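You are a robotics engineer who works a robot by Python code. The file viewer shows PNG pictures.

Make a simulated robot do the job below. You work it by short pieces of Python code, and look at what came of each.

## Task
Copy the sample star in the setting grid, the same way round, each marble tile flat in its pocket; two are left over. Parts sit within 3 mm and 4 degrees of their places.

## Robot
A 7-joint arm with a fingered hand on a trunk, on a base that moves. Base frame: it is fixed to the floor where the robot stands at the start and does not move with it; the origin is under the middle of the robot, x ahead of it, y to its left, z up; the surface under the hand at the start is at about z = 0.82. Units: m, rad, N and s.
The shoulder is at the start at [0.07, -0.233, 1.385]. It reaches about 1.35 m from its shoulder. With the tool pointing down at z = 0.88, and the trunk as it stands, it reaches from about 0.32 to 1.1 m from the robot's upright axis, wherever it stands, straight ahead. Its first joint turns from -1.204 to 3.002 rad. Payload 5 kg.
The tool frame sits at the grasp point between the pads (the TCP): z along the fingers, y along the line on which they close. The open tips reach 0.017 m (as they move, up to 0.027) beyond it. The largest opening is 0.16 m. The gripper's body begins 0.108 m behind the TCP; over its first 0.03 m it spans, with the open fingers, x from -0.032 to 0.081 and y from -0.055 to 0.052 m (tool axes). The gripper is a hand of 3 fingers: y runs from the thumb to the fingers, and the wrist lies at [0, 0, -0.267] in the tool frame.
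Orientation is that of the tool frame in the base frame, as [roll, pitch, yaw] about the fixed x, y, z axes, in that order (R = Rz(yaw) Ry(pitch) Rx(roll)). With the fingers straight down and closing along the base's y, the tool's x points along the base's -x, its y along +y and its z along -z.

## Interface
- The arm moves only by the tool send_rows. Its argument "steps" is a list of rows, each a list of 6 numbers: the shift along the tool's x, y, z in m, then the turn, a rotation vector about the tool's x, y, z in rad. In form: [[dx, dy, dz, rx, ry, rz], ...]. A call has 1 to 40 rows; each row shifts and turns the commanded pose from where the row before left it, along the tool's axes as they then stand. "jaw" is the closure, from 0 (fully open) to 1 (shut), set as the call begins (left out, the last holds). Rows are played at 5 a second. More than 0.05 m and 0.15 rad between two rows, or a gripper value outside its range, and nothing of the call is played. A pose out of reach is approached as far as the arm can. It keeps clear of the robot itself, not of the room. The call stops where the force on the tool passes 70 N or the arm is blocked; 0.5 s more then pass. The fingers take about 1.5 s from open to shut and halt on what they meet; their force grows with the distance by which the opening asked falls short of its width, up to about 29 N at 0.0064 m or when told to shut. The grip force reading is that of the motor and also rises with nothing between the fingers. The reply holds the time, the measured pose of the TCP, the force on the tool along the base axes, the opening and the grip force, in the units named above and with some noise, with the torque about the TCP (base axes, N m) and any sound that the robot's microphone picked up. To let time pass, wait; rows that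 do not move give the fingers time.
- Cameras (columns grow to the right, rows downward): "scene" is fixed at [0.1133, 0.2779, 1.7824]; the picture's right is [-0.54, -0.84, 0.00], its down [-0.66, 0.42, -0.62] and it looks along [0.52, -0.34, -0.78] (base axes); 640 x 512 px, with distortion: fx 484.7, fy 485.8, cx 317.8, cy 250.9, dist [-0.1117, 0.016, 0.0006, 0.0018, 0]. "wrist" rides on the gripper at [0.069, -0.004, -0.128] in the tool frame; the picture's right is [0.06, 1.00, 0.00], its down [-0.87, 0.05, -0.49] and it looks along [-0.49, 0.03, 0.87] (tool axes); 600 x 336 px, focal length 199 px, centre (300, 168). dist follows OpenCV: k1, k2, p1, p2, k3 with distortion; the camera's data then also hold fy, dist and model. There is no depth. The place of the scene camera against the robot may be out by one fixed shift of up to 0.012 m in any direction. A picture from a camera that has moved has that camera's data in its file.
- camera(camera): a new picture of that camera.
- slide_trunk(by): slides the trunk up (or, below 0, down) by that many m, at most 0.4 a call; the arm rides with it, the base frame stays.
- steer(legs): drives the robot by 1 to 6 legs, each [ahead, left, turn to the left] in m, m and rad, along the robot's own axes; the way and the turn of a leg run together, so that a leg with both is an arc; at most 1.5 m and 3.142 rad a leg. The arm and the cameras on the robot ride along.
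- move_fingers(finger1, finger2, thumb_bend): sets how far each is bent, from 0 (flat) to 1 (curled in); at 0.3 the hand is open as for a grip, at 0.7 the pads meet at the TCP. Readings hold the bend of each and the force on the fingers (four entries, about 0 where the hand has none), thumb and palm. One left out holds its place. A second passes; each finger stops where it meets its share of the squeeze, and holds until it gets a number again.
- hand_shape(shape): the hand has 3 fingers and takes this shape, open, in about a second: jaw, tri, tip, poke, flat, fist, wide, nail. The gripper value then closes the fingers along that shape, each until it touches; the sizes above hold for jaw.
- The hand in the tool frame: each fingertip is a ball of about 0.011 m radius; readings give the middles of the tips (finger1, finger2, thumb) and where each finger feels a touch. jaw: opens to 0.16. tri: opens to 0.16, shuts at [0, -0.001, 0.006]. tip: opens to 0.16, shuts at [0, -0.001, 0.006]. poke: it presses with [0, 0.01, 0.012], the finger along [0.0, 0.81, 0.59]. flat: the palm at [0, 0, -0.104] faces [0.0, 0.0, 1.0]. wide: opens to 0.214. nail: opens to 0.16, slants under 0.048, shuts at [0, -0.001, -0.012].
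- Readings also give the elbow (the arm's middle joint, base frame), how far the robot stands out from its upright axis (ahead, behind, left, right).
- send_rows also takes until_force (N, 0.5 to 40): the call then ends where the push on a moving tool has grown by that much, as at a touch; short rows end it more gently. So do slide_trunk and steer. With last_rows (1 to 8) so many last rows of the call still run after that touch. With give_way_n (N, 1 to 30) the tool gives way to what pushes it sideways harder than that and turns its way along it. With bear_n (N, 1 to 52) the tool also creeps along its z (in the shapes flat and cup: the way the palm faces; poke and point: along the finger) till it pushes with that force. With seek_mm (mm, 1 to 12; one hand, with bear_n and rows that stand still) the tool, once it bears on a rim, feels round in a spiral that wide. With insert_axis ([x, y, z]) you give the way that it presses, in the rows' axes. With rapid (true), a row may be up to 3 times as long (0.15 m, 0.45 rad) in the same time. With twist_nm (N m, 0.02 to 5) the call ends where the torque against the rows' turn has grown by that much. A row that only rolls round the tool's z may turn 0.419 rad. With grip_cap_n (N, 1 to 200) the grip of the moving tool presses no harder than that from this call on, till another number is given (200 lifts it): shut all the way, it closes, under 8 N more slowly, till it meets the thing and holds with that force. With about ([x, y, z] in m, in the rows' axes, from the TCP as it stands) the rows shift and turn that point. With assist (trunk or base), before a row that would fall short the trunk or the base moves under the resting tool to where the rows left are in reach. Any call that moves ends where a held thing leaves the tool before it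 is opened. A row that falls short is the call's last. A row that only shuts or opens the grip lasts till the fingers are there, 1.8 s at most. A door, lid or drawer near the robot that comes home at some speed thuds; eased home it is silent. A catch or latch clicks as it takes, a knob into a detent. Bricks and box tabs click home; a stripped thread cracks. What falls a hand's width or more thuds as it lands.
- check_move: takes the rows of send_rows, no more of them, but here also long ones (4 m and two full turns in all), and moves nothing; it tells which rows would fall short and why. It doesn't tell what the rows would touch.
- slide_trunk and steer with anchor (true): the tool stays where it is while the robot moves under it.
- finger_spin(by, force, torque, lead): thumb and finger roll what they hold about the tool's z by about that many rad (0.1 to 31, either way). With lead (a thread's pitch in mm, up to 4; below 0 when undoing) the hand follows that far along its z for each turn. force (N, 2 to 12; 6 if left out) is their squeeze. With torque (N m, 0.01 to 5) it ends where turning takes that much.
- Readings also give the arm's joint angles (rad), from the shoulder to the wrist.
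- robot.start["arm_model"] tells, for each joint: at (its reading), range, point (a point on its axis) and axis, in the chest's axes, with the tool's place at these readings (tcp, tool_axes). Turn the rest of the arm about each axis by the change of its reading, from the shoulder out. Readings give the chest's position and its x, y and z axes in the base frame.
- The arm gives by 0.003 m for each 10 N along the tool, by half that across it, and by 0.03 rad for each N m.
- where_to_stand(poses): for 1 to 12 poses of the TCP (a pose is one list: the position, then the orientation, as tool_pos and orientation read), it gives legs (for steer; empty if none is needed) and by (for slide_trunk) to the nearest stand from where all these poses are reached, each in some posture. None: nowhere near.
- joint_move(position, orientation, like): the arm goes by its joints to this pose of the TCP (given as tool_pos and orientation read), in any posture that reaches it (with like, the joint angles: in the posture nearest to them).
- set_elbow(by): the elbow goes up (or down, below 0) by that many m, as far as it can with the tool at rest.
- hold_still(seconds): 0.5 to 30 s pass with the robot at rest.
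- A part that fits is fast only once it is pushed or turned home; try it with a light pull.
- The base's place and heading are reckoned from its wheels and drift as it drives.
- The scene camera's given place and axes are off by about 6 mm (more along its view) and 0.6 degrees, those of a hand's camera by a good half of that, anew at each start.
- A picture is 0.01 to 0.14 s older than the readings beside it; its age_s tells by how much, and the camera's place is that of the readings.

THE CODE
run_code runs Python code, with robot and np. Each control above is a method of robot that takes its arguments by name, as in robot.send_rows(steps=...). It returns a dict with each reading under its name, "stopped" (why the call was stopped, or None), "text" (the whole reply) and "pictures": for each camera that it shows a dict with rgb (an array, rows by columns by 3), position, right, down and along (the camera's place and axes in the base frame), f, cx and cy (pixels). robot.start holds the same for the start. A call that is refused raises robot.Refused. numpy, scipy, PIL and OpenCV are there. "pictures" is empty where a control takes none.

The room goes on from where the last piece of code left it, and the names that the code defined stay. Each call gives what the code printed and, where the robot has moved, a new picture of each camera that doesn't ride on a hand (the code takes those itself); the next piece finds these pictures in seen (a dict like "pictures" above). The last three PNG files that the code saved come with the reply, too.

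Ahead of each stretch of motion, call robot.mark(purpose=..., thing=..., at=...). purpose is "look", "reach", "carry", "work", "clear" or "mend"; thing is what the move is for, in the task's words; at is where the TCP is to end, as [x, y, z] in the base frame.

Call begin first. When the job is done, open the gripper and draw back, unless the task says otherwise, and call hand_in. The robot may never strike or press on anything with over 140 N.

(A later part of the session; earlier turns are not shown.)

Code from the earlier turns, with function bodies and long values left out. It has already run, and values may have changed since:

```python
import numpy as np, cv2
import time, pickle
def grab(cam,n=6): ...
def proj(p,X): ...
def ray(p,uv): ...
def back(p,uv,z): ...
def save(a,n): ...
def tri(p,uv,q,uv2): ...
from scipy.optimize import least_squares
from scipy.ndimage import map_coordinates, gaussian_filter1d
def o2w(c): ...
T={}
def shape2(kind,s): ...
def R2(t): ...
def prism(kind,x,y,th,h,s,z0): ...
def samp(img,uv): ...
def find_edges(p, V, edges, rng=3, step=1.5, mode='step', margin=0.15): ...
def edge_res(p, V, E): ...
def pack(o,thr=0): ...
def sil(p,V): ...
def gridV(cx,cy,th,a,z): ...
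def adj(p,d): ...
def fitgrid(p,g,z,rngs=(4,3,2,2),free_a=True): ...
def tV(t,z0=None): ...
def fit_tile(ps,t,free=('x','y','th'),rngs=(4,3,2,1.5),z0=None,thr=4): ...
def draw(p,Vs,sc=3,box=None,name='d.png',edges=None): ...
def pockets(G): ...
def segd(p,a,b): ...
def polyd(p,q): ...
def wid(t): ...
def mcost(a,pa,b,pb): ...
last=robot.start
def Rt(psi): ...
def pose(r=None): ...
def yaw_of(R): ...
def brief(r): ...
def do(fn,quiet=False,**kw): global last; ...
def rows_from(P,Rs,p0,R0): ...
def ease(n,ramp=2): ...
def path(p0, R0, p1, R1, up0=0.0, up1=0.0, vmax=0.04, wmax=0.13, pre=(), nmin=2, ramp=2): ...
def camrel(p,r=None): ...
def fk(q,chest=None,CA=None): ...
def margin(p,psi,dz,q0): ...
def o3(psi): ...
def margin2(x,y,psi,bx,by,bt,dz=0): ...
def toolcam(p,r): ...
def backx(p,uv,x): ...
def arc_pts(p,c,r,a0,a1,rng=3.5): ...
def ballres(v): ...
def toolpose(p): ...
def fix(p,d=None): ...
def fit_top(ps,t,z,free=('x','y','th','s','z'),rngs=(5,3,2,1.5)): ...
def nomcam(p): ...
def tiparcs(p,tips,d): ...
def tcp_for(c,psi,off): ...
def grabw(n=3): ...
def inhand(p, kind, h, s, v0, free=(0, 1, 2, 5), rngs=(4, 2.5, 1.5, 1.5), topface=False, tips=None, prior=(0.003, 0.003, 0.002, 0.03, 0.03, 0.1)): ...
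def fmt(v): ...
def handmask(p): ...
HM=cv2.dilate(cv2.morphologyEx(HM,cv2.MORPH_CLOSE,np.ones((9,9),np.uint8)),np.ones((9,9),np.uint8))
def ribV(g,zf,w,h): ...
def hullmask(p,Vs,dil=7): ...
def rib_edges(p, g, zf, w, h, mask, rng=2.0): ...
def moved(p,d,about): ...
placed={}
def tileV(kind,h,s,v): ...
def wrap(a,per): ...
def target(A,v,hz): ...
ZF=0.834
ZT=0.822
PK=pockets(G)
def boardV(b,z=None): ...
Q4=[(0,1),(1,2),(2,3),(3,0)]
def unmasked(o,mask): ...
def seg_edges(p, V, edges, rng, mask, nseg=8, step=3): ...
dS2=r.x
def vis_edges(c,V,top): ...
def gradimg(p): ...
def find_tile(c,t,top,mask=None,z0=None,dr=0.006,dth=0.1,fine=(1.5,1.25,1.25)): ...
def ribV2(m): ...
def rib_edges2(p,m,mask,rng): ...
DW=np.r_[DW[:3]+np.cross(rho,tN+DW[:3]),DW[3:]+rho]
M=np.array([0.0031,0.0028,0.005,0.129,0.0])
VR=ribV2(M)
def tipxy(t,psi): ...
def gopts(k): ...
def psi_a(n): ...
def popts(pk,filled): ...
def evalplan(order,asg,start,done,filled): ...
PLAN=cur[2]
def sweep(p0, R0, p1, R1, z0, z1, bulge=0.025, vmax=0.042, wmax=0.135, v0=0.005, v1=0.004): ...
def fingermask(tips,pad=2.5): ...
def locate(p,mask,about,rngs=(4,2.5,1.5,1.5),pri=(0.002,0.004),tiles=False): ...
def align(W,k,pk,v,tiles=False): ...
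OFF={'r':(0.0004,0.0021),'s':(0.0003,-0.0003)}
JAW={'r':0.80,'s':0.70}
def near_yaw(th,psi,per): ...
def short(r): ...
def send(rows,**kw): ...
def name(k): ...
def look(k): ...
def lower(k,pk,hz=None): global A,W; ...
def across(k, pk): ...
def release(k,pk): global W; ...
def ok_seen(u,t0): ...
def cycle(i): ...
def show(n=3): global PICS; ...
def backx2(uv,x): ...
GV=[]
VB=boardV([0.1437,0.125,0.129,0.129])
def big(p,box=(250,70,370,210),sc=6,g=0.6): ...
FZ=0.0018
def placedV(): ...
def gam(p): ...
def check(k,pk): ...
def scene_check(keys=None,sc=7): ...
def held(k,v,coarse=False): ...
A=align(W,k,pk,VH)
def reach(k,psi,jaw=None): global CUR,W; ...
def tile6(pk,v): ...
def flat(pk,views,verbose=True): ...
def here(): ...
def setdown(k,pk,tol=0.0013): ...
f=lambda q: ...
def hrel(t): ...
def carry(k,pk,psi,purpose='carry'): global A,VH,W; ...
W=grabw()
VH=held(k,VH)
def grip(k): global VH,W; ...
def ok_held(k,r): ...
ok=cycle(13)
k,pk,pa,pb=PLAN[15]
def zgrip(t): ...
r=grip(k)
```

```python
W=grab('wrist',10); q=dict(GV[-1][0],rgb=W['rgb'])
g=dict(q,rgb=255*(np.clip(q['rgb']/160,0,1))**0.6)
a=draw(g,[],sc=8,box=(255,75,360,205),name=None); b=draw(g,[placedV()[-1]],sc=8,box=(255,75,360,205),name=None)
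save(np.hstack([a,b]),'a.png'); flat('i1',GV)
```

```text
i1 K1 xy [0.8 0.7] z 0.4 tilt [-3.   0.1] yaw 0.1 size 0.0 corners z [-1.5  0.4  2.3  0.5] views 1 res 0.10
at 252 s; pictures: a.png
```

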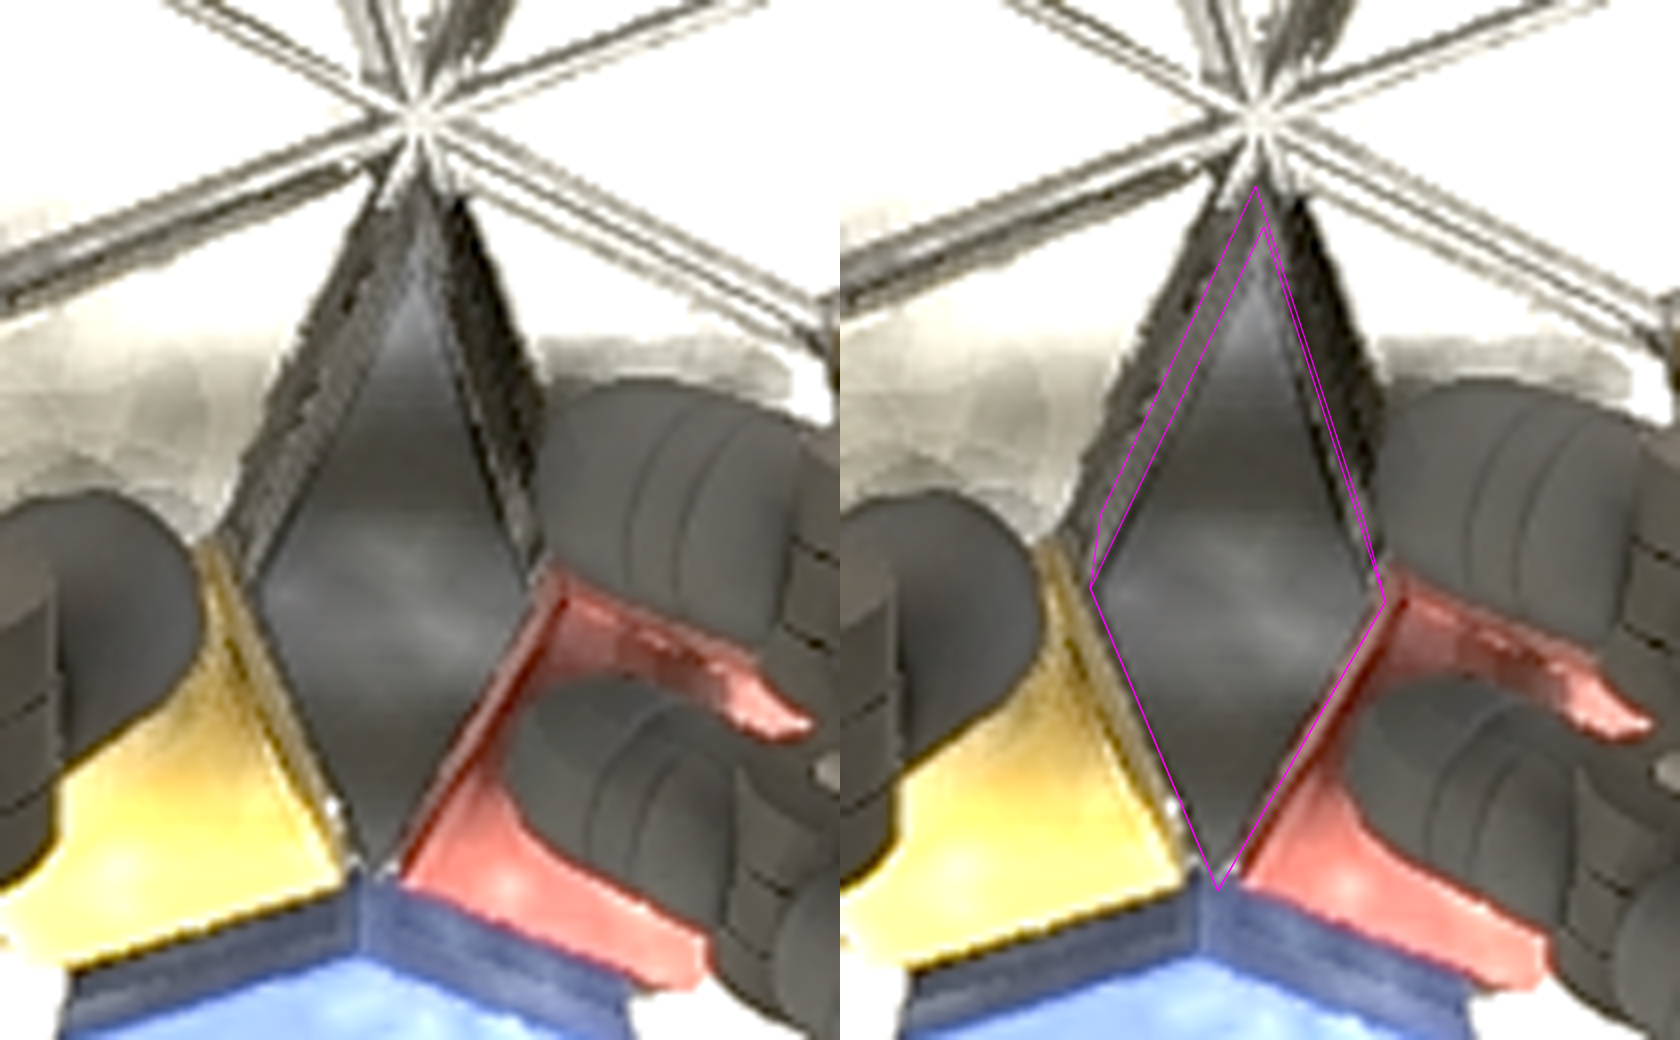

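```python
def hrel(t): return max(0.003,0.8668-ZF-VH[2]-t['h'])
S=adj(grab('scene',5),dS2)
for kk in ('K4','G1'):
    u=find_tile(S,T[kk],False,dr=0.004,dth=0.1); print(kk,np.round([(u[a]-T[kk][a])*1000 for a in 'xy'],1),np.degrees(u['th']-T[kk]['th']),u['res'])
    if kk=='K4': T[kk]=u
def setdown(k,pk,tol=0.0013):
    lower(k,pk)
    if across(k,pk)>tol or A['e'][2]>hrel(T[k])+0.002 or np.linalg.norm(A['e'][:2])>0.0015:
        print('  correct',across(k,pk)); lower(k,pk)
    if across(k,pk)>tol+0.0003: print('NOT ALIGNED'); return False
    e,u=release(k,pk)
    return abs(e[0])<0.0024 and abs(e[1])<0.002 and abs(u['th']-PK[pk]['th'])<0.045
ok=cycle(16); print(ok)
if ok: print(cycle(17))
show(4)
```

```text
K4 [-0.4 -0. ] 1.2351421190162937 0.09678499141179012
G1 [-0.1 -1.5] 1.208701664239054 0.12393670072865512
K4 i5
  t 255.4 p [ 0.8823 -0.1114  0.8631] psi 4.401 F [-0.5, -0.9, -0.1] w 0.0331 g 0.1 ff [0.1, 0.0, 0.0] 
  seen K4 d mm [1.1 1. ] deg -1.0 res 0.32 n 118 cam-read [-0.1  0.4 -0.9]
  t 256.9 p [ 0.8814 -0.1137  0.8474] psi 4.386 F [0.7, 0.3, 0.2] w 0.0331 g 0.0 ff [0.1, 0.0, 0.0] 
  t 258.4 p [ 0.8822 -0.1139  0.8493] psi 4.386 F [-0.01, -0.02, 0.02] w 0.0211 g 11.2 ff [4.0, 4.3, 8.0] 
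  held xyz [-0.85  2.06  6.98] rot [0.   0.   1.14] res 0.16 n 107
  tips [[0.015, 0.0182, 0.0064], [-0.0149, 0.0197, 0.0061], [-0.0011, -0.0221, 0.0028]] [[0.0122, 0.0113, 0.0053], [-0.0109, 0.0117, 0.0058], [-0.0006, -0.0131, 0.0058]]
  t 262.7 p [0.5382 0.095  0.8854] psi 4.645 F [0.7, -0.3, -0.9] w 0.0214 g 11.0 ff [3.9, 4.4, 7.7] 
  held xyz [-0.7   1.85  6.98] rot [0.   0.   0.32] res 0.15 n 63 [(0, 1), (1, 2), (2, 3)]
  tile-pocket mm [ 0.65  1.63 24.7 ] deg 0.51 | vis-cam [-1.4  0.7  0.1] vis-read [0.4 0.2 0.3] [-0.0015  0.0055  0.0024] res 0.25 [87, 119, 67]
  t 263.9 p [0.5387 0.0937 0.8652] psi 4.637 F [0.6, 0.6, -0.6] w 0.0214 g 11.2 ff [4.0, 4.5, 7.8] 
  tile-pocket mm [ 0.24 -0.7   5.46] deg 0.05 | vis-cam [-0.9  0.1  0.7] vis-read [-0.5 -0.8  1.2] [0.0002 0.0034 0.0013] res 0.24 [77, 124, 68]
  t 265.7 p [0.5392 0.0934 0.8655] psi 4.637 F [0.0, 0.12, -0.1] w 0.0327 g 0.1 ff [0.0, 0.2, 0.3] 
  SET K4 i5 off (tool x,y) mm [0.82 0.06] deg 0.50 res 0.14
True
K3 i7
  t 269.5 p [ 0.6249 -0.3547  0.8645] psi 4.513 F [-0.3, 0.5, 0.4] w 0.0329 g 0.1 ff [0.1, 0.0, 0.0] 
  seen K3 d mm [2.  2.7] deg 0.0 res 0.30 n 142 cam-read [0.3 0.6 0.2]
  t 270.5 p [ 0.6263 -0.3543  0.8479] psi 4.505 F [0.2, 0.1, -0.4] w 0.0329 g 0.1 ff [0.0, 0.0, 0.0] 
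  t 272.2 p [ 0.6262 -0.3541  0.848 ] psi 4.505 F [0.27, 0.18, 0.11] w 0.0206 g 11.1 ff [4.6, 4.5, 8.9] 
  held xyz [-0.12  2.57  6.  ] rot [ 0.    0.   -0.46] res 0.25 n 100
  tips [[0.0154, 0.0208, 0.0063], [-0.0145, 0.0198, 0.0056], [0.0, -0.0213, 0.0042]] [[0.0119, 0.0121, 0.0059], [-0.0124, 0.0119, 0.0053], [-0.0001, -0.0121, 0.0063]]
  t 277.0 p [0.5842 0.1302 0.8827] psi 3.053 F [-0.1, -0.1, -0.5] w 0.0196 g 11.2 ff [4.3, 5.0, 8.8] 
  held xyz [-0.35  3.17  6.  ] rot [0.   0.   1.02] res 0.19 n 82 [(0, 1), (1, 2), (2, 3), (3, 0)]
  tile-pocket mm [ 2.34 -0.04 23.55] deg -1.56 | vis-cam [-0.8 -1.   0.1] vis-read [-1.6 -0.9  0.8] [0.0007 0.0049 0.    ] res 0.15 [35, 92, 166]
  t 278.3 p [0.5801 0.1312 0.8655] psi 3.071 F [0.4, 0.4, 0.5] w 0.0196 g 10.9 ff [4.3, 4.9, 9.0] 
  tile-pocket mm [ 0.73 -0.11  6.05] deg -0.49 | vis-cam [ 0.2 -0.6 -0.1] vis-read [ 1.  -2.   0.5] [0.002  0.0024 0.0019] res 0.17 [32, 97, 169]
  t 279.5 p [0.58   0.1309 0.8655] psi 3.077 F [0.1, -0.3, 0.11] w 0.0313 g 0.0 ff [0.1, 0.1, 0.0] 
  SET K3 i7 off (tool x,y) mm [-1.28  0.42] deg 0.46 res 0.37
True
at 280 s; pictures: scene, steps129.png
```

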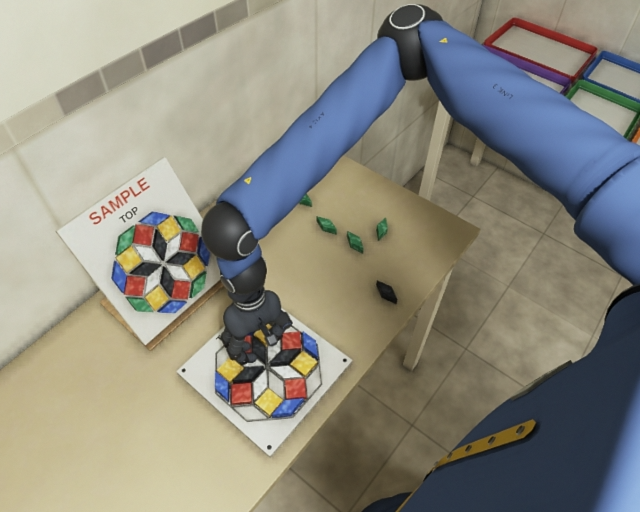

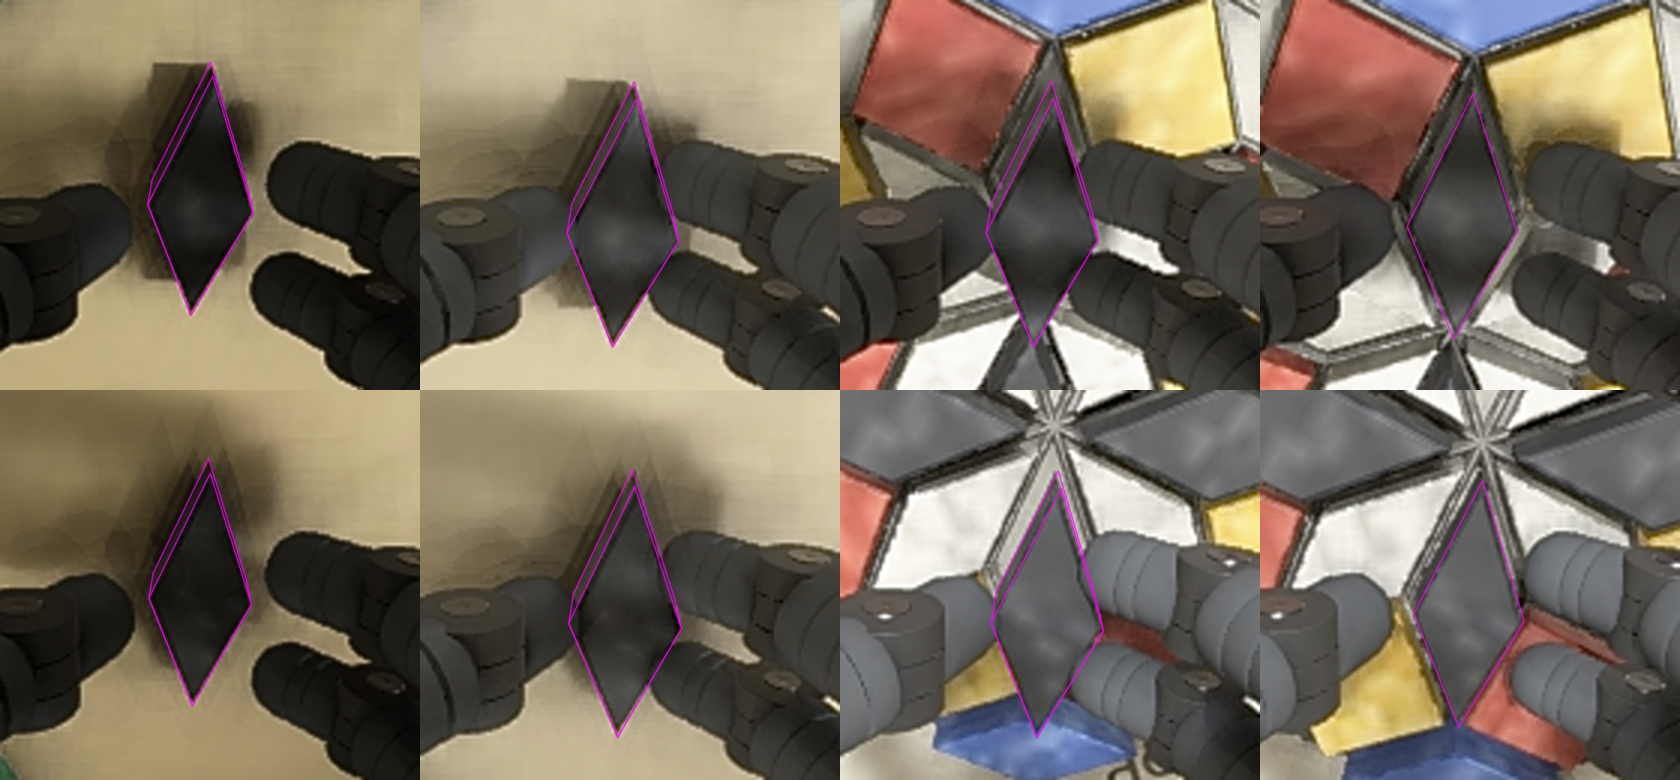

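```python
def zgrip(t): return 0.847
ok=cycle(18); print(ok)
if ok: print(cycle(19))
show(4)
```

```text
G1 o6
  t 283.4 p [ 0.9258 -0.1879  0.8642] psi 3.393 F [1.3, -0.4, 0.1] w 0.0318 g 0.1 ff [0.0, 0.0, 0.1] 
  seen G1 d mm [-1.  -0.5] deg 0.5 res 0.20 n 113 cam-read [-0.3  0.3  0.3]
  t 285.2 p [ 0.9272 -0.1879  0.8463] psi 3.403 F [0.1, 0.6, 1.1] w 0.0318 g 0.0 ff [0.0, 0.1, 0.1] 
  t 286.7 p [ 0.9272 -0.1878  0.8461] psi 3.403 F [0.22, 0.21, 0.14] w 0.0206 g 11.3 ff [4.5, 5.1, 9.7] 
  held xyz [2.1  2.37 4.21] rot [ 0.    0.   -0.87] res 0.23 n 82
  tips [[0.0148, 0.02, 0.0057], [-0.0149, 0.019, 0.0064], [-0.0002, -0.0214, 0.0042]] [[0.0116, 0.0119, 0.0056], [-0.0117, 0.0114, 0.0054], [-0.0005, -0.012, 0.0048]]
  t 290.8 p [0.6064 0.0598 0.8842] psi 3.835 F [0.1, 0.0, -0.8] w 0.0201 g 11.4 ff [4.7, 5.1, 9.6] 
  held xyz [0.52 2.9  4.21] rot [0.   0.   0.54] res 0.21 n 64 [(0, 1), (1, 2), (2, 3), (3, 0)]
  tile-pocket mm [-1.94  1.58 23.34] deg -1.47 | vis-cam [-0.9 -0.1 -2.3] vis-read [-1.3 -0.8 -2.7] [ 0.0025  0.0114 -0.0033] res 0.24 [75, 73, 121]
CHECK carry
False
at 291 s; pictures: scene, steps133.png
```

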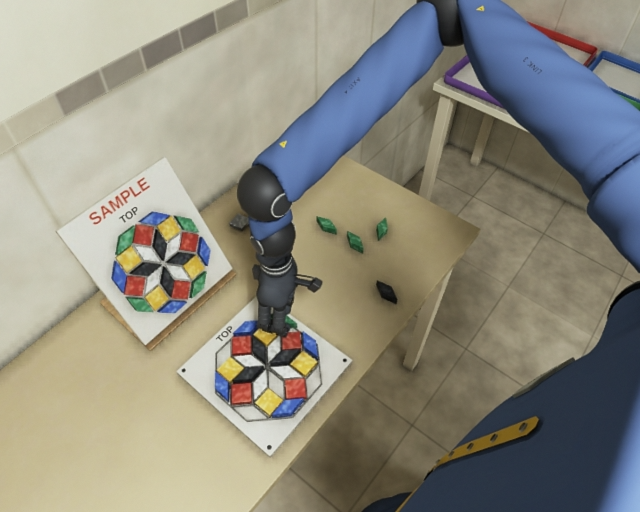

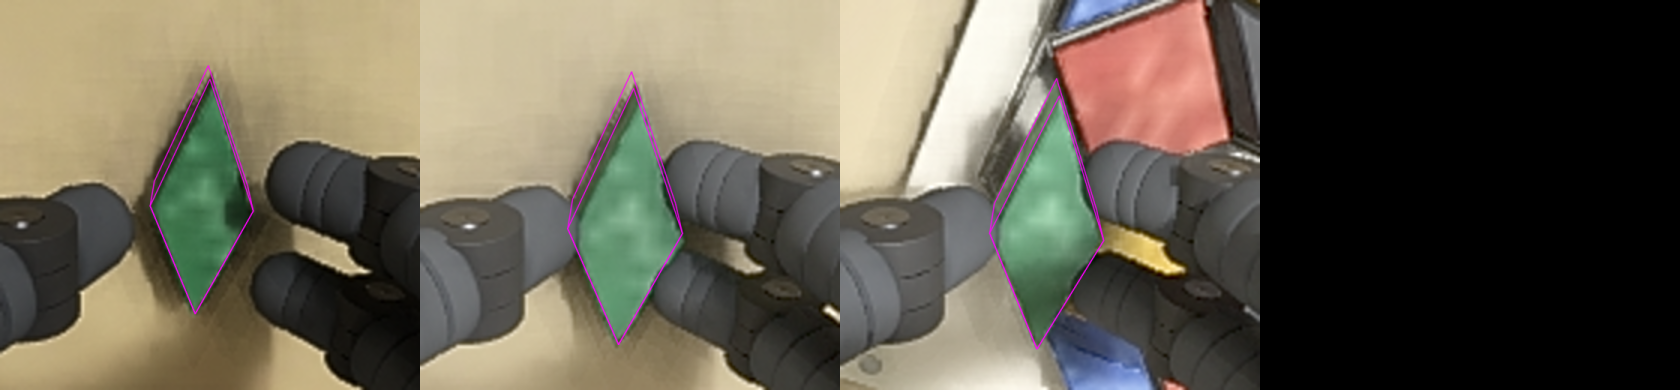

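```python
k,pk,pa,pb=PLAN[18]
W=grab('wrist',6); VH=held(k,VH); PICS=[]
A0=align(W,k,pk,VH,tiles=False); A=align(W,k,pk,VH,tiles=True)
im=draw(gam(A['q']),[A['Vw'],VB]+[V[:4] for V in placedV() if ((V-A['q']['position'])@A['q']['along']).min()>0.03],sc=4,box=(170,0,600,260),name='a.png')
```

```text
held xyz [-0.75  3.41  4.21] rot [0.   0.   0.87] res 0.18 n 106 [(0, 1), (1, 2), (2, 3), (3, 0)]
  tile-pocket mm [-0.87  2.92 22.96] deg -1.72 | vis-cam [-0.4  0.  -2.7] vis-read [-0.9 -0.7 -3.1] [ 0.0025  0.0147 -0.0017] res 0.19 [76, 74, 0]
  tile-pocket mm [-1.28  2.76 23.29] deg -1.81 | vis-cam [-0.8 -0.2 -2.3] vis-read [-1.3 -0.8 -2.7] [ 0.0027  0.0118 -0.0034] res 0.24 [75, 73, 120]
at 291 s; pictures: a.png
```

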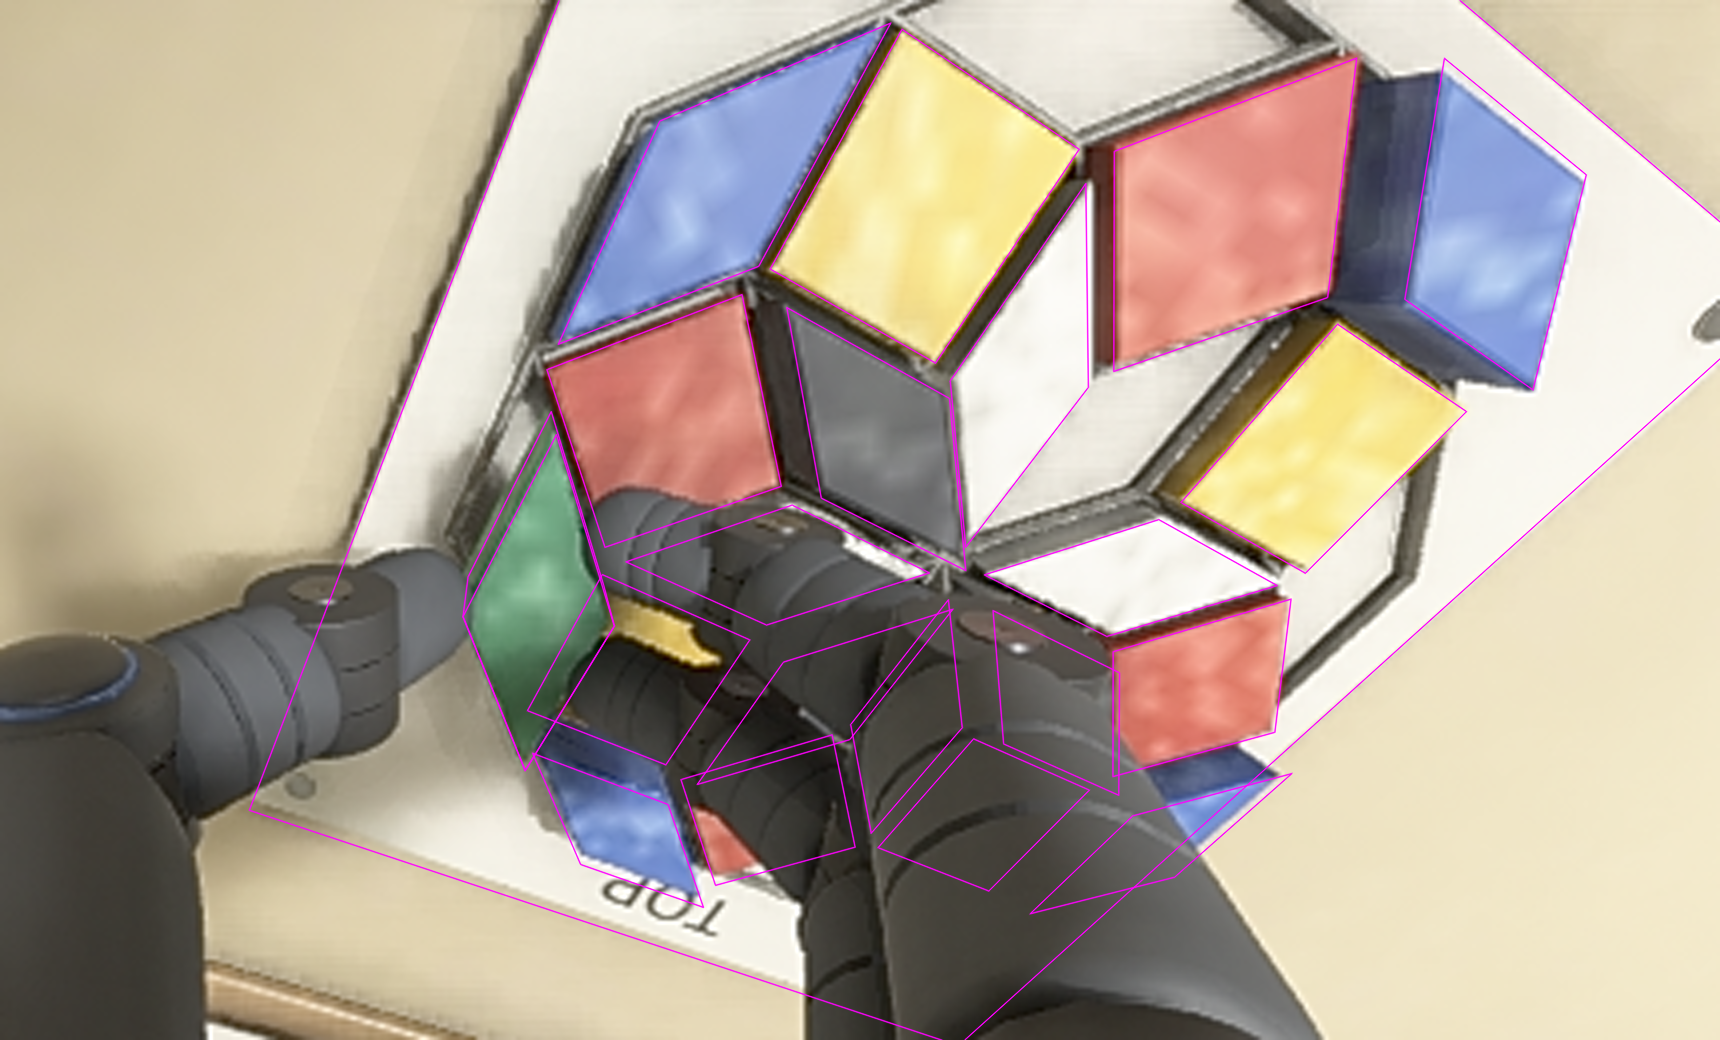

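```python
def occluded(X,cam,Vs,pad=0.002):
    # does the ray from X to the camera pass one of the prisms
    hit=np.zeros(len(X),bool); D=cam-X
    for V in Vs:
        q=V[:4,:2]; e=np.roll(q,-1,0)-q; n=np.c_[e[:,1],-e[:,0]]/np.linalg.norm(e,axis=1)[:,None]; n*=np.sign(n[0]@(q[0]-q.mean(0))); b=(n*q).sum(1)+pad
        if V[0,2]<X[:,2].min()+0.003: continue
        for f in np.linspace(0,1,5):
            z=X[:,2]+(V[0,2]+0.001-X[:,2])*f; Pq=X[:,:2]+D[:,:2]*((z-X[:,2])/D[:,2])[:,None]; hit|=((Pq@n.T)<b).all(1)
    return hit
def top_edges(p,V,mask,others=(),inn=4.0,out=3.0,step=3.0):
    uv=proj(p,V[:4]); cen=uv.mean(0); o=[]; H,Wd=mask.shape; ts=np.arange(-inn-1,out+1.01,0.25)
    for i,j in Q4:
        L=np.linalg.norm(uv[j]-uv[i]); d=(uv[j]-uv[i])/L; n=np.array([-d[1],d[0]]); n*=np.sign(n@(uv[i]-cen))
        if L<10 or L>600 or n@(uv[i]-cen)<inn*0.8+1: continue
        f=np.linspace(0.2,0.8,int(np.clip(L*0.6/step,3,9))); X=V[i]+f[:,None]*(V[j]-V[i]); P=proj(p,X)
        ok=(P[:,0]>6)&(P[:,0]<Wd-7)&(P[:,1]>6)&(P[:,1]<H-7)
        if len(others): ok&=~occluded(X,p['position'],others,0.004)
        P=P[ok]
        if not len(P): continue
        for s in (-inn,0,2): U=(P+s*n).round().astype(int); P=P[mask[U[:,1].clip(0,H-1),U[:,0].clip(0,Wd-1)]==0]
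        if not len(P): continue
        pr=sum(samp(p['rgb'],P[:,None,:]+a*d+ts[None,:,None]*n) for a in(-1,0,1))/3
        g=np.linalg.norm(gaussian_filter1d(pr,2.0,axis=1,order=1,mode='nearest'),axis=-1)*4
        for q,gg,pp in zip(P,g,pr):
            thr=4+0.035*np.linalg.norm(pp[4])
            for m in range(4,len(ts)-4):
                if gg[m]>thr and gg[m]>=gg[m-1] and gg[m]>gg[m+1] and gg[m:m+9].max()<2.5*gg[m]:
                    off=0.5*(gg[m-1]-gg[m+1])/min(gg[m-1]-2*gg[m]+gg[m+1],-1e-9); o.append((i,j,q+(ts[m]+0.25*off)*n,gg[m])); break
    return pack(o)
TP={pk_:np.zeros(7) for pk_ in PK}
def allV(pl): return {j:tile6(j,TP[j]) for j in pl}
def view_edges(q,m,pl,**kw):
    Vs=allV(pl); o={}
    for j,V in Vs.items():
        if ((V-q['position'])@q['along']).min()<0.04: continue
        E=top_edges(q,V,m,[U for i,U in Vs.items() if i!=j],**kw)
        if len(E[0])>2: o[j]=E
    return o
def board_edges(q,m,pl,rng):
    mb=m|hullmask(q,list(allV(pl).values()),9); o=[]
    V=VB; uv=None
    for i,j in Q4:
        for s in range(8):
            f=(s+np.array([0.17,0.5,0.83]))[:,None]/8; X=V[i]+f*(V[j]-V[i])
            if ((X-q['position'])@q['along']).min()<0.03: continue
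            P=proj(q,X); d=P[2]-P[0]; d/=np.linalg.norm(d); n=np.array([-d[1],d[0]]); n*=np.sign(n@(P[1]-proj(q,X[1]+(V.mean(0)-X[1])*0.05)))
            ts=np.arange(-rng-1,rng+1.01,0.25)
            for u in P:
                if not(6<u[0]<593 and 6<u[1]<329) or mb[int(u[1]),int(u[0])]: continue
                pr=sum(samp(q['rgb'],u+a*d+ts[:,None]*n) for a in(-1,0,1))/3; g=-gaussian_filter1d(pr[:,2],2.0,order=1,mode='nearest')*4
                for m_ in range(4,len(ts)-4):
                    if g[m_]>max(8,0.45*g.max()) and g[m_]>=g[m_-1] and g[m_]>g[m_+1]:
                        o.append((i,j,u+(ts[m_]+0.125*(g[m_-1]-g[m_+1])/min(g[m_-1]-2*g[m_]+g[m_+1],-1e-9))*n,g[m_])); break
    return pack(o)
def locate2(p,m,pl,about,x0=None,ribs=0.4,its=((5,4,5),(3.5,2.5,2.5))):
    x=np.zeros(6) if x0 is None else x0.copy(); Vs=allV(pl); mr=m|hullmask(p,list(Vs.values()),9)
    for inn,out,rng in its:
        q=moved(p,x,about); Es=[(VB,board_edges(q,m,pl,rng),1.0),(VR,rib_edges2(q,M,mr,min(rng,2.5)),ribs)]+[(Vs[j],E,1.0) for j,E in view_edges(q,m,pl,inn=inn,out=out).items()]
        n=[len(e[1][0]) for e in Es]; Es=[e for e in Es if len(e[1][0])]
        def f(y):
            q=moved(p,y,about); return np.concatenate([edge_res(q,V,E)*w for V,E,w in Es]+[y/[0.0015,0.0015,0.001,0.004,0.004,0.003]*0.4])
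        r=least_squares(f,x,loss='cauchy',f_scale=0.6,x_scale=[.001]*3+[.005]*3); x=r.x
    return moved(p,x,about),x,np.median(abs(r.fun)),n[:2]+[sum(n[2:])]
def fit_placed(pk_,VE,free,size=None):
    Es=[(q,E[pk_]) for q,E in VE if pk_ in E]; v=TP[pk_].copy()
    if not Es: return v,9,0,np.zeros(4)
    def f(y):
        u=v.copy(); u[free]=y; V=tile6(pk_,u); return np.concatenate([edge_res(q,V,E) for q,E in Es]+[y/np.array([.003,.003,.003,.1,.1,.05,.001])[free]*0.5])
    r=least_squares(f,v[free],loss='cauchy',f_scale=0.4,x_scale=np.array([.001]*3+[.03]*3+[.001])[free]); v[free]=r.x
    return v,np.median(abs(r.fun)),len(Es),sum(np.bincount(E[0],minlength=4) for q,E in Es)
def bundle(rounds=2):
    global BV
    for it in range(rounds):
        VE=[(q,view_edges(q,m,pl,inn=4,out=3)) for q,m,pl,_ in BV]
        for j in placed: TP[j]=fit_placed(j,VE,[0,1,5,6])[0]
        BV=[(locate2(q,m,pl,np.r_[PK[pk_]['c'],ZF],its=((4,3,3),))[0],m,pl,pk_) for q,m,pl,pk_ in BV]
    VE=[(q,view_edges(q,m,pl,inn=3.5,out=2.5)) for q,m,pl,_ in BV]
    for j in placed:
        v,res,nv,ne=fit_placed(j,VE,list(range(7)))
        print(j,placed[j],'xy',(v[:2]*1000).round(1),'z %.1f tilt'%(v[2]*1000),np.degrees(v[3:5]).round(1),'yaw %.1f size %.1f'%(np.degrees(v[5]),v[6]*1000),'corners',((tile6(j,v)[:4,2]-ZF-FZ-T[placed[j]]['h'])*1000).round(1),nv,ne,'res %.2f'%res)
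    return VE
t0=time.time(); BV=list(GV[:-1]); VE=bundle(2); print(time.time()-t0)
```

```text
i0 W1 xy [-0.2  0.3] z -0.0 tilt [-2.1 -0.8] yaw 0.9 size -0.2 corners [-0.5 -0.5  0.5  0.5] 15 [ 38 106 111  54] res 0.19
i4 W3 xy [-0.5 -0.2] z 0.2 tilt [-0.2 -0.2] yaw -0.6 size -0.2 corners [0.2 0.3 0.2 0.2] 24 [153 162 183 148] res 0.13
i6 W4 xy [ 0.8 -0.3] z 0.1 tilt [-0.  -0.3] yaw -1.2 size -0.2 corners [0.2 0.2 0.  0.1] 24 [115 138 160 123] res 0.17
i2 W2 xy [-0.7  0.6] z -0.1 tilt [ 0.  -0.5] yaw 1.0 size -0.2 corners [-0.3 -0.2  0.1  0.1] 18 [ 99 143 132  79] res 0.12
o3 B2 xy [-0.1  0.9] z -0.0 tilt [ 0.2 -0.3] yaw 0.9 size -1.6 corners [-0.2  0.   0.1 -0.1] 17 [103 107  97  99] res 0.21
o7 B1 xy [0.  0.4] z -0.4 tilt [-0.4 -2.5] yaw -0.0 size -1.2 corners [-0.5 -1.  -0.3  0.2] 12 [72 77 65 77] res 0.19
o5 B4 xy [ 1.  -0.3] z -0.1 tilt [-0.6 -0.2] yaw 0.4 size -0.9 corners [ 0.1 -0.2 -0.2  0.1] 18 [139 144 134 154] res 0.20
o1 B3 xy [ 2.  -0.1] z -0.2 tilt [-0.1  0.6] yaw 0.7 size -0.5 corners [ 0.1 -0.2 -0.6 -0.3] 11 [59 59 63 59] res 0.14
s7 Y3 xy [ 0.3 -0.6] z 0.3 tilt [-0.3 -1. ] yaw 0.1 size -0.4 corners [ 0.4 -0.2  0.2  0.8] 13 [53 74 77 75] res 0.13
s0 R2 xy [ 0.2 -1.2] z 0.1 tilt [-0.1 -1.4] yaw -0.2 size -1.1 corners [ 0.7 -0.2 -0.5  0.3] 8 [37 51 63 69] res 0.22
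s4 R1 xy [-0.3 -0.9] z 0.3 tilt [-0.5  1. ] yaw 0.0 size -0.5 corners [ 0.8  0.4 -0.2  0.2] 13 [89 66 69 44] res 0.22
s3 Y1 xy [ 0.  -0.7] z 0.2 tilt [-1.4  0.9] yaw 0.7 size -0.1 corners [ 1.   0.1 -0.6  0.3] 9 [64 37 27 42] res 0.12
s6 R3 xy [0.7 0.3] z 0.9 tilt [-2.  -0.2] yaw -0.2 size -0.9 corners [ 1.9  0.7 -0.   1.1] 9 [58 58 39 35] res 0.24
s1 Y4 xy [0.1 0.2] z 1.2 tilt [-1.4  0.4] yaw 0.5 size -0.4 corners [1.1 1.9 1.3 0.5] 4 [ 9  9  9 31] res 0.09
s2 R4 xy [ 0.6 -0.5] z 0.9 tilt [ 0.2 -0.7] yaw -0.2 size -0.6 corners [0.8 0.5 0.9 1.2] 4 [27 27  9 31] res 0.13
s5 Y2 xy [ 0.6 -0.1] z 0.8 tilt [-1.1 -0.4] yaw 0.1 size -0.4 corners [1.2 0.4 0.4 1.2] 6 [41 35 33 18] res 0.10
i1 K1 xy [0.7 1.6] z -2.7 tilt [2.1 0.2] yaw 0.8 size -1.7 corners [-1.5 -2.6 -3.9 -2.8] 3 [24 27 26 25] res 0.20
i5 K4 xy [-0.1 -0.4] z 0.9 tilt [ 2.4 -1.6] yaw 1.4 size -2.8 corners [-0.6  1.2  2.3  0.5] 3 [27 24 25 27] res 0.17
i7 K3 xy [-0.4  0.1] z -1.0 tilt [-4.1  1.4] yaw -1.6 size -1.8 corners [-1.6 -2.  -0.4  0. ] 1 [7 7 9 7] res 0.13
28.429048776626587
at 291 s; pictures: none, as the robot has not moved
```

```python
def held(k,v,coarse=False):
    t=T[k]; c=adj(nomcam(W),DW); m=fingermask(last['fingertips'],pad=1.0); v0=v.copy(); v=v.copy(); fr=[0,1,5]; ds=-0.001
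    for inn,out in ((5,3.5),(4,2.5),(3.5,2.5)):
        E=top_edges(c,tileV(t['kind'],t['h'],t['s']+ds,v),m,inn=inn,out=out,step=1)
        def f(x):
            u=v.copy(); u[fr]=x[:3]; return np.r_[edge_res(c,tileV(t['kind'],t['h'],t['s']+x[3],u),E),(x[:3]-v0[fr])/[0.002,0.002,0.04]*0.5,(x[3]+0.001)/0.001*0.5]
        r=least_squares(f,np.r_[v[fr],ds],loss='cauchy',f_scale=0.4,x_scale=[.001,.001,.03,.001]); v[fr]=r.x[:3]; ds=r.x[3]
    print('  held',fmt(v),'ds %.1f res %.2f'%(ds*1000,np.median(abs(r.fun))),np.bincount(E[0],minlength=4))
    PICS.append(draw(gam(c),[tileV(t['kind'],t['h'],t['s'],v)[:4]],sc=4,box=(235,75,375,205),name=None)); return v
def align(W,k,pk,v,tiles=False):
    t=T[k]; P,R=toolpose(W); Vw=tileV(t['kind'],t['h'],t['s'],v)@R.T+P; c=Vw[4:].mean(0); Wf=fix(W)
    mask=HM|hullmask(Wf,[Vw]); x0=np.r_[(pose()[0]-P)/2,0,0,0]
    q,x,res,n=locate2(Wf,mask,list(placed),c,x0,its=((5,4,5),(4,3,3),(3.5,2.5,2.5)))
    c1=c+x[:3]; d=Vw[0]-Vw[2]; eth=wrap(np.arctan2(d[1],d[0])+x[5]-PK[pk]['th'],np.pi); e=np.r_[c1[:2]-PK[pk]['c'],c1[2]-ZF]
    print('  tile-pocket mm',(e*1000).round(2),'deg %.2f'%np.degrees(eth),'| vis-cam',(x[:3]*1000).round(1),'vis-read',((P+x[:3]-pose()[0])*1000).round(1),x[3:].round(4),'res %.2f'%res,n)
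    return dict(e=e,eth=eth,q=q,x=x,P=P,R=R,n=n,res=res,c=c,Vw=Vw+x[:3],mask=mask)
def check(k,pk):
    m=fingermask(last['fingertips'],pad=1.5)|(HM*(np.arange(336)>200)[:,None]).astype(np.uint8)|(HM*(abs(np.arange(600)-300)>45)).astype(np.uint8)
    q,x,res,n=locate2(fix(W),m|hullmask(fix(W),[tile6(pk,TP[pk])]),[j for j in placed if j!=pk],np.r_[PK[pk]['c'],ZF],np.r_[(pose()[0]-toolpose(W)[0])/2,0,0,0],its=((5,4,5),(4,3,3),(3.5,2.5,2.5)))
    GV.append((q,m,list(placed),pk))
    for inn,out in ((4.5,3),(3.5,2.5)):
        v,res,nv,ne=fit_placed(pk,[(q,{pk:top_edges(q,tile6(pk,TP[pk]),m,inn=inn,out=out,step=1)})],[0,1,5,6]); TP[pk]=v
    e=Rt(yaw_of(here()[1]))[:2,:2].T@v[:2]
    print('  SET',k,pk,'off (tool x,y) mm',(e*1000).round(2),'deg %.2f size %.1f res %.2f'%(np.degrees(v[5]),v[6]*1000,res),ne)
    PICS.append(draw(gam(q),[placedV()[list(placed).index(pk)][:4]],sc=4,box=(235,75,375,205),name=None)); return e,dict(th=PK[pk]['th']+v[5])
GV=list(BV)
VH=held(k,VH); A=align(W,k,pk,VH); GV.append((A['q'],A['mask'],list(placed),pk))
im=draw(gam(A['q']),[A['Vw'],VB]+[V[:4] for V in allV(placed).values() if ((V-A['q']['position'])@A['q']['along']).min()>0.03],sc=4,box=(170,0,600,260),name='a.png')
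```

```text
held xyz [-0.57  3.25  4.21] rot [0.   0.   1.06] ds -0.8 res 0.10 [3 3 9 9]
  tile-pocket mm [-0.32  2.98 24.1 ] deg -1.65 | vis-cam [ 0.1  0.3 -1.5] vis-read [-0.3 -0.4 -1.9] [-0.      0.0108  0.0027] res 0.28 [20, 52, 274]
at 291 s; pictures: a.png
```

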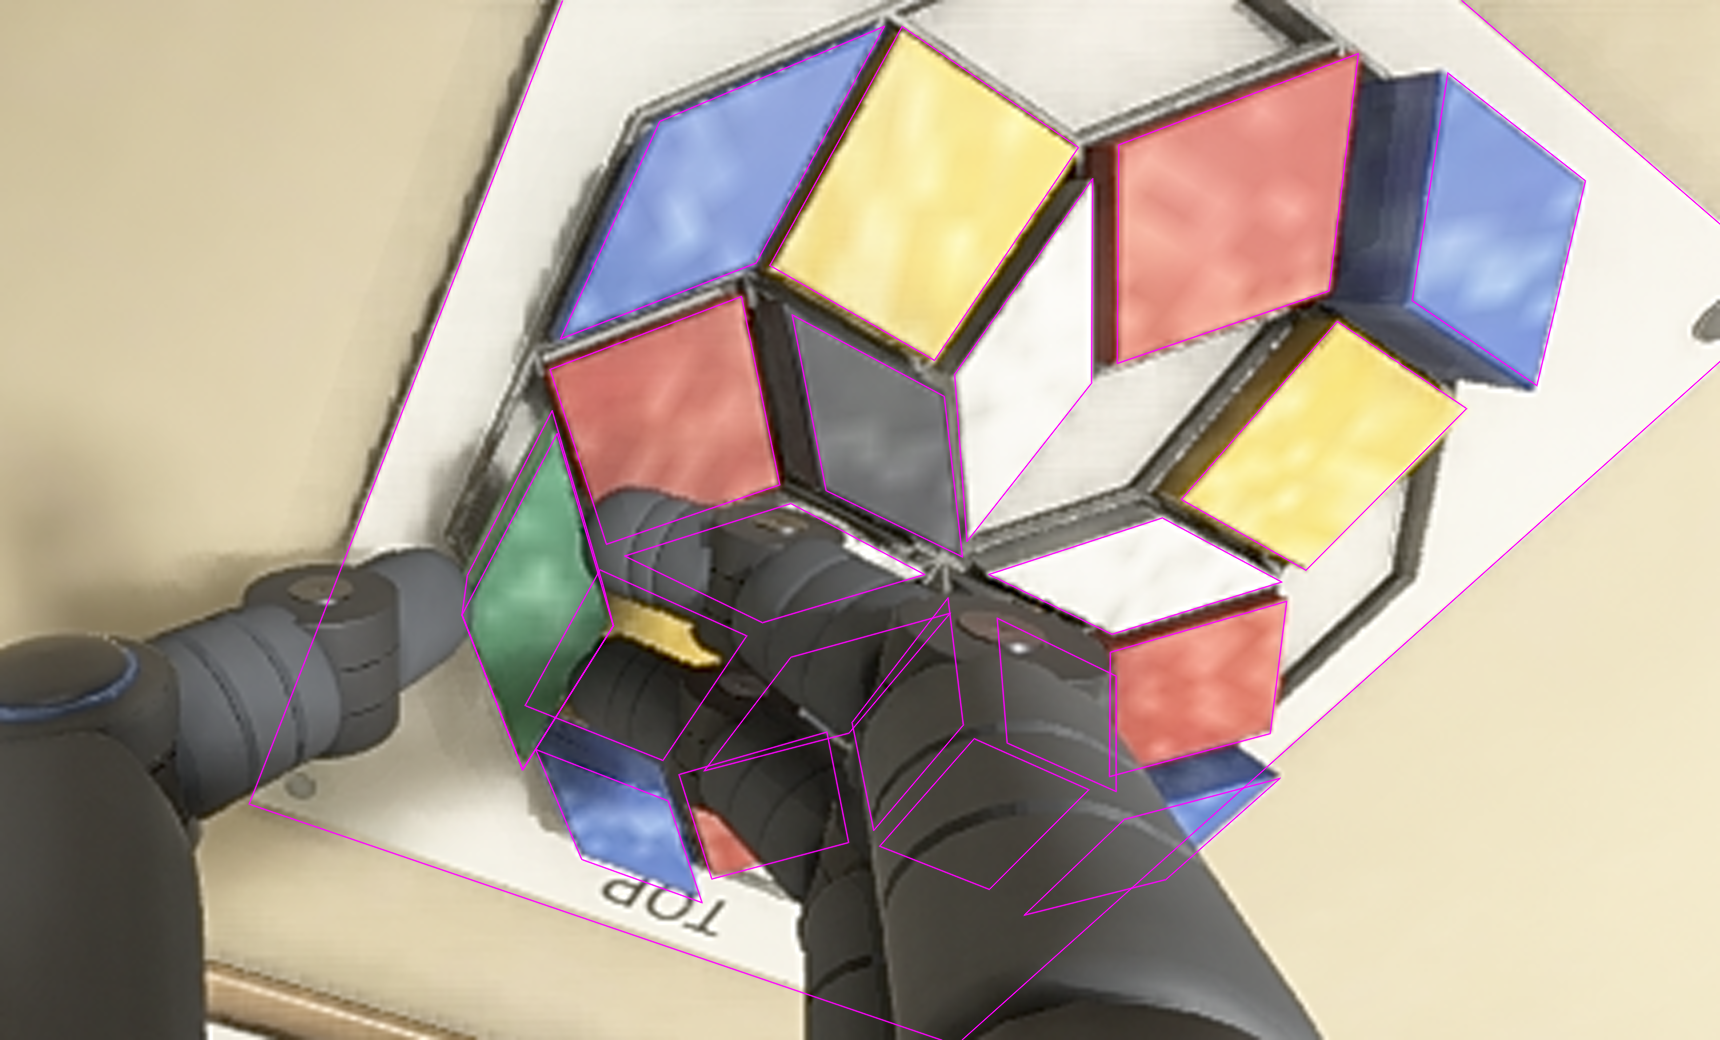

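```python
def look(k):
    t=T[k]; c=fix(W); m=fingermask(last['fingertips'],pad=1.5); u=find_tile(c,t,True,mask=m); u0=dict(u); ds=-0.001
    for inn,out in ((5,3),(3.5,2.5)):
        E=top_edges(c,tV(dict(u,s=u['s']+ds)),m,inn=inn,out=out,step=1); v0=np.array([u['x'],u['y'],u['th'],-0.001])
        r=least_squares(lambda v:np.r_[edge_res(c,tV(dict(u,x=v[0],y=v[1],th=v[2],s=u['s']+v[3])),E),(v-v0)/[0.002,0.002,0.04,0.001]*0.5],v0,loss='cauchy',f_scale=0.4,x_scale=[.001,.001,.03,.001]); u['x'],u['y'],u['th'],ds=r.x
    u['res']=np.median(abs(r.fun))
    print('  seen',k,'d mm',np.round([(u[a]-t[a])*1000 for a in 'xy'],1),'refined by',np.round([(u[a]-u0[a])*1000 for a in 'xy'],1),'deg %.1f res %.2f ds %.1f'%(np.degrees(u['th']-t['th']),u['res'],ds*1000))
    T[k]=u; PICS.append(draw(gam(c),[tV(u)[:4]],sc=4,box=(235,75,375,205),name=None)); return u
ok=setdown(k,pk); print(ok)
if ok: print(cycle(19))
show(3)
```

```text
t 292.2 p [0.6072 0.056  0.8676] psi 3.860 F [0.3, -0.1, -0.1] w 0.0208 g 11.1 ff [5.6, 4.7, 10.0] 
  tile-pocket mm [ 0.38 -0.35  9.84] deg -0.03 | vis-cam [ 0.  -1.5 -0.8] vis-read [-0.7  0.3  0.5] [-0.0024  0.0093  0.0051] res 0.33 [13, 25, 262]
  t 293.4 p [0.6074 0.0557 0.8674] psi 3.860 F [0.24, 0.11, -0.35] w 0.0304 g 0.1 ff [0.0, 0.0, 0.1] 
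  SET G1 o6 off (tool x,y) mm [-0.84  1.9 ] deg 1.91 size -2.1 res 0.37 [6 6 9 9]
True
G2 o2
  t 296.4 p [ 0.8085 -0.1904  0.8662] psi 3.420 F [0.1, -0.1, 0.1] w 0.0309 g 0.0 ff [0.0, 0.0, 0.1] 
  seen G2 d mm [0.8 1.4] refined by [ 0.6 -0.1] deg 0.5 res 0.20 ds -1.1
  t 297.6 p [ 0.8105 -0.1883  0.845 ] psi 3.420 F [0.0, 0.8, 0.0] w 0.0309 g 0.1 ff [0.0, 0.1, 0.1] 
  t 299.0 p [ 0.8106 -0.1882  0.8448] psi 3.420 F [0.08, 0.04, -0.04] w 0.0198 g 11.3 ff [4.9, 5.1, 10.2] 
  held xyz [0.98 4.52 3.55] rot [0.  0.  0.9] ds -1.0 res 0.19 [4 3 9 9]
  tips [[0.015, 0.0228, 0.0068], [-0.0157, 0.0215, 0.0055], [-0.0003, -0.021, 0.0051]] [[0.0122, 0.014, 0.0058], [-0.0116, 0.0146, 0.0064], [0.0002, -0.0099, 0.0045]]
  t 303.7 p [0.4778 0.2089 0.8841] psi 3.862 F [-0.8, 0.9, -0.9] w 0.0187 g 10.9 ff [4.7, 5.6, 10.1] 
  held xyz [0.44 3.84 3.55] rot [0.   0.   0.64] ds -1.6 res 0.14 [3 3 9 9]
  tile-pocket mm [-0.08 -0.67 26.25] deg 0.37 | vis-cam [-1.2  0.5  0.1] vis-read [-0.6  0.  -0.3] [-0.004   0.0004  0.0015] res 0.21 [27, 25, 335]
  t 305.7 p [0.478  0.2098 0.8656] psi 3.862 F [0.1, 0.5, -0.3] w 0.0187 g 10.8 ff [4.8, 5.7, 10.6] 
  tile-pocket mm [-0.33 -0.08  8.43] deg 0.36 | vis-cam [-0.6 -0.4 -0.4] vis-read [-1.  -0.3  0.4] [-0.0025  0.0003  0.0018] res 0.23 [24, 34, 307]
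  t 307.0 p [0.4781 0.2098 0.8658] psi 3.862 F [-0.09, 0.28, 0.05] w 0.0331 g 0.1 ff [0.0, 0.0, 0.1] 
  SET G2 o2 off (tool x,y) mm [0.36 0.92] deg 0.41 size -1.1 res 0.19 [9 9 9 6]
True
at 307 s; pictures: scene, steps141.png
```

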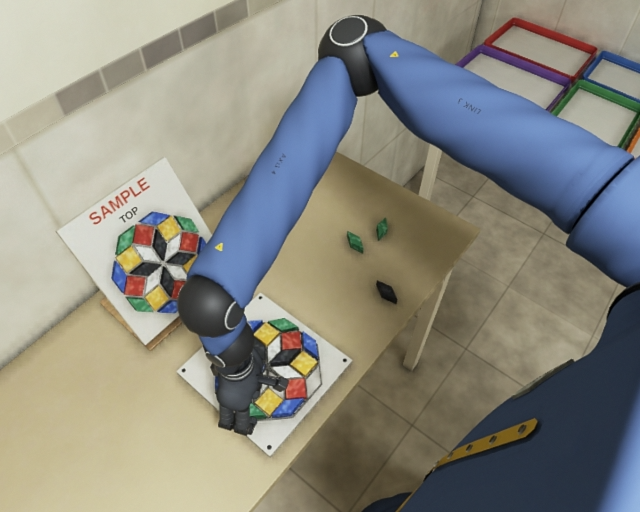

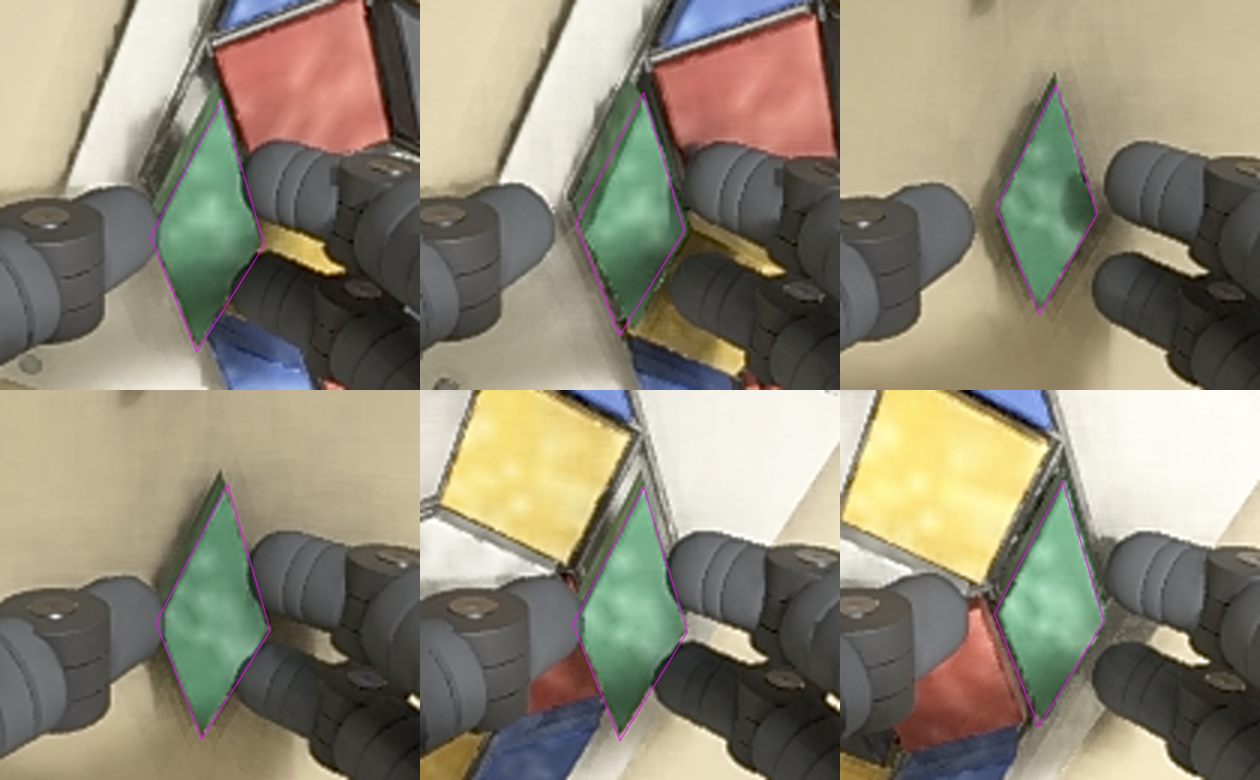

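```python
S=adj(grab('scene',8),dS2)
q=[g for g in GV if g[3]=='o6' and 'o6' in g[2]][0][0]
Vn=prism('r',*PK['o6']['c'],PK['o6']['th'],0.02,0.038,ZF+FZ)
a=draw(gam(q),[],sc=7,box=(255,75,360,205),name=None); b=draw(gam(q),[Vn],sc=7,box=(255,75,360,205),name=None); save(np.hstack([a,b]),'a.png')
a=draw(S,[],sc=14,box=(255,305,315,355),name=None); b=draw(S,[Vn],sc=14,box=(255,305,315,355),name=None); save(np.hstack([a,b]),'b.png')
ims=[]
for g in GV[-2:]:
    u=proj(g[0],Vn).mean(0); print(u); box=(u[0]-45,u[1]-35,u[0]+45,u[1]+35)
    ims.append(np.hstack([draw(gam(g[0]),[],sc=9,box=box,name=None),draw(gam(g[0]),[Vn],sc=9,box=box,name=None)]))
save(np.vstack([cv2.resize(i,(1620,630)) for i in ims]),'c.png')
```

```text
[ 74.08839547 119.18659853]
[ 50.45280231 124.88309971]
at 307 s; pictures: a.png, b.png, c.png
```

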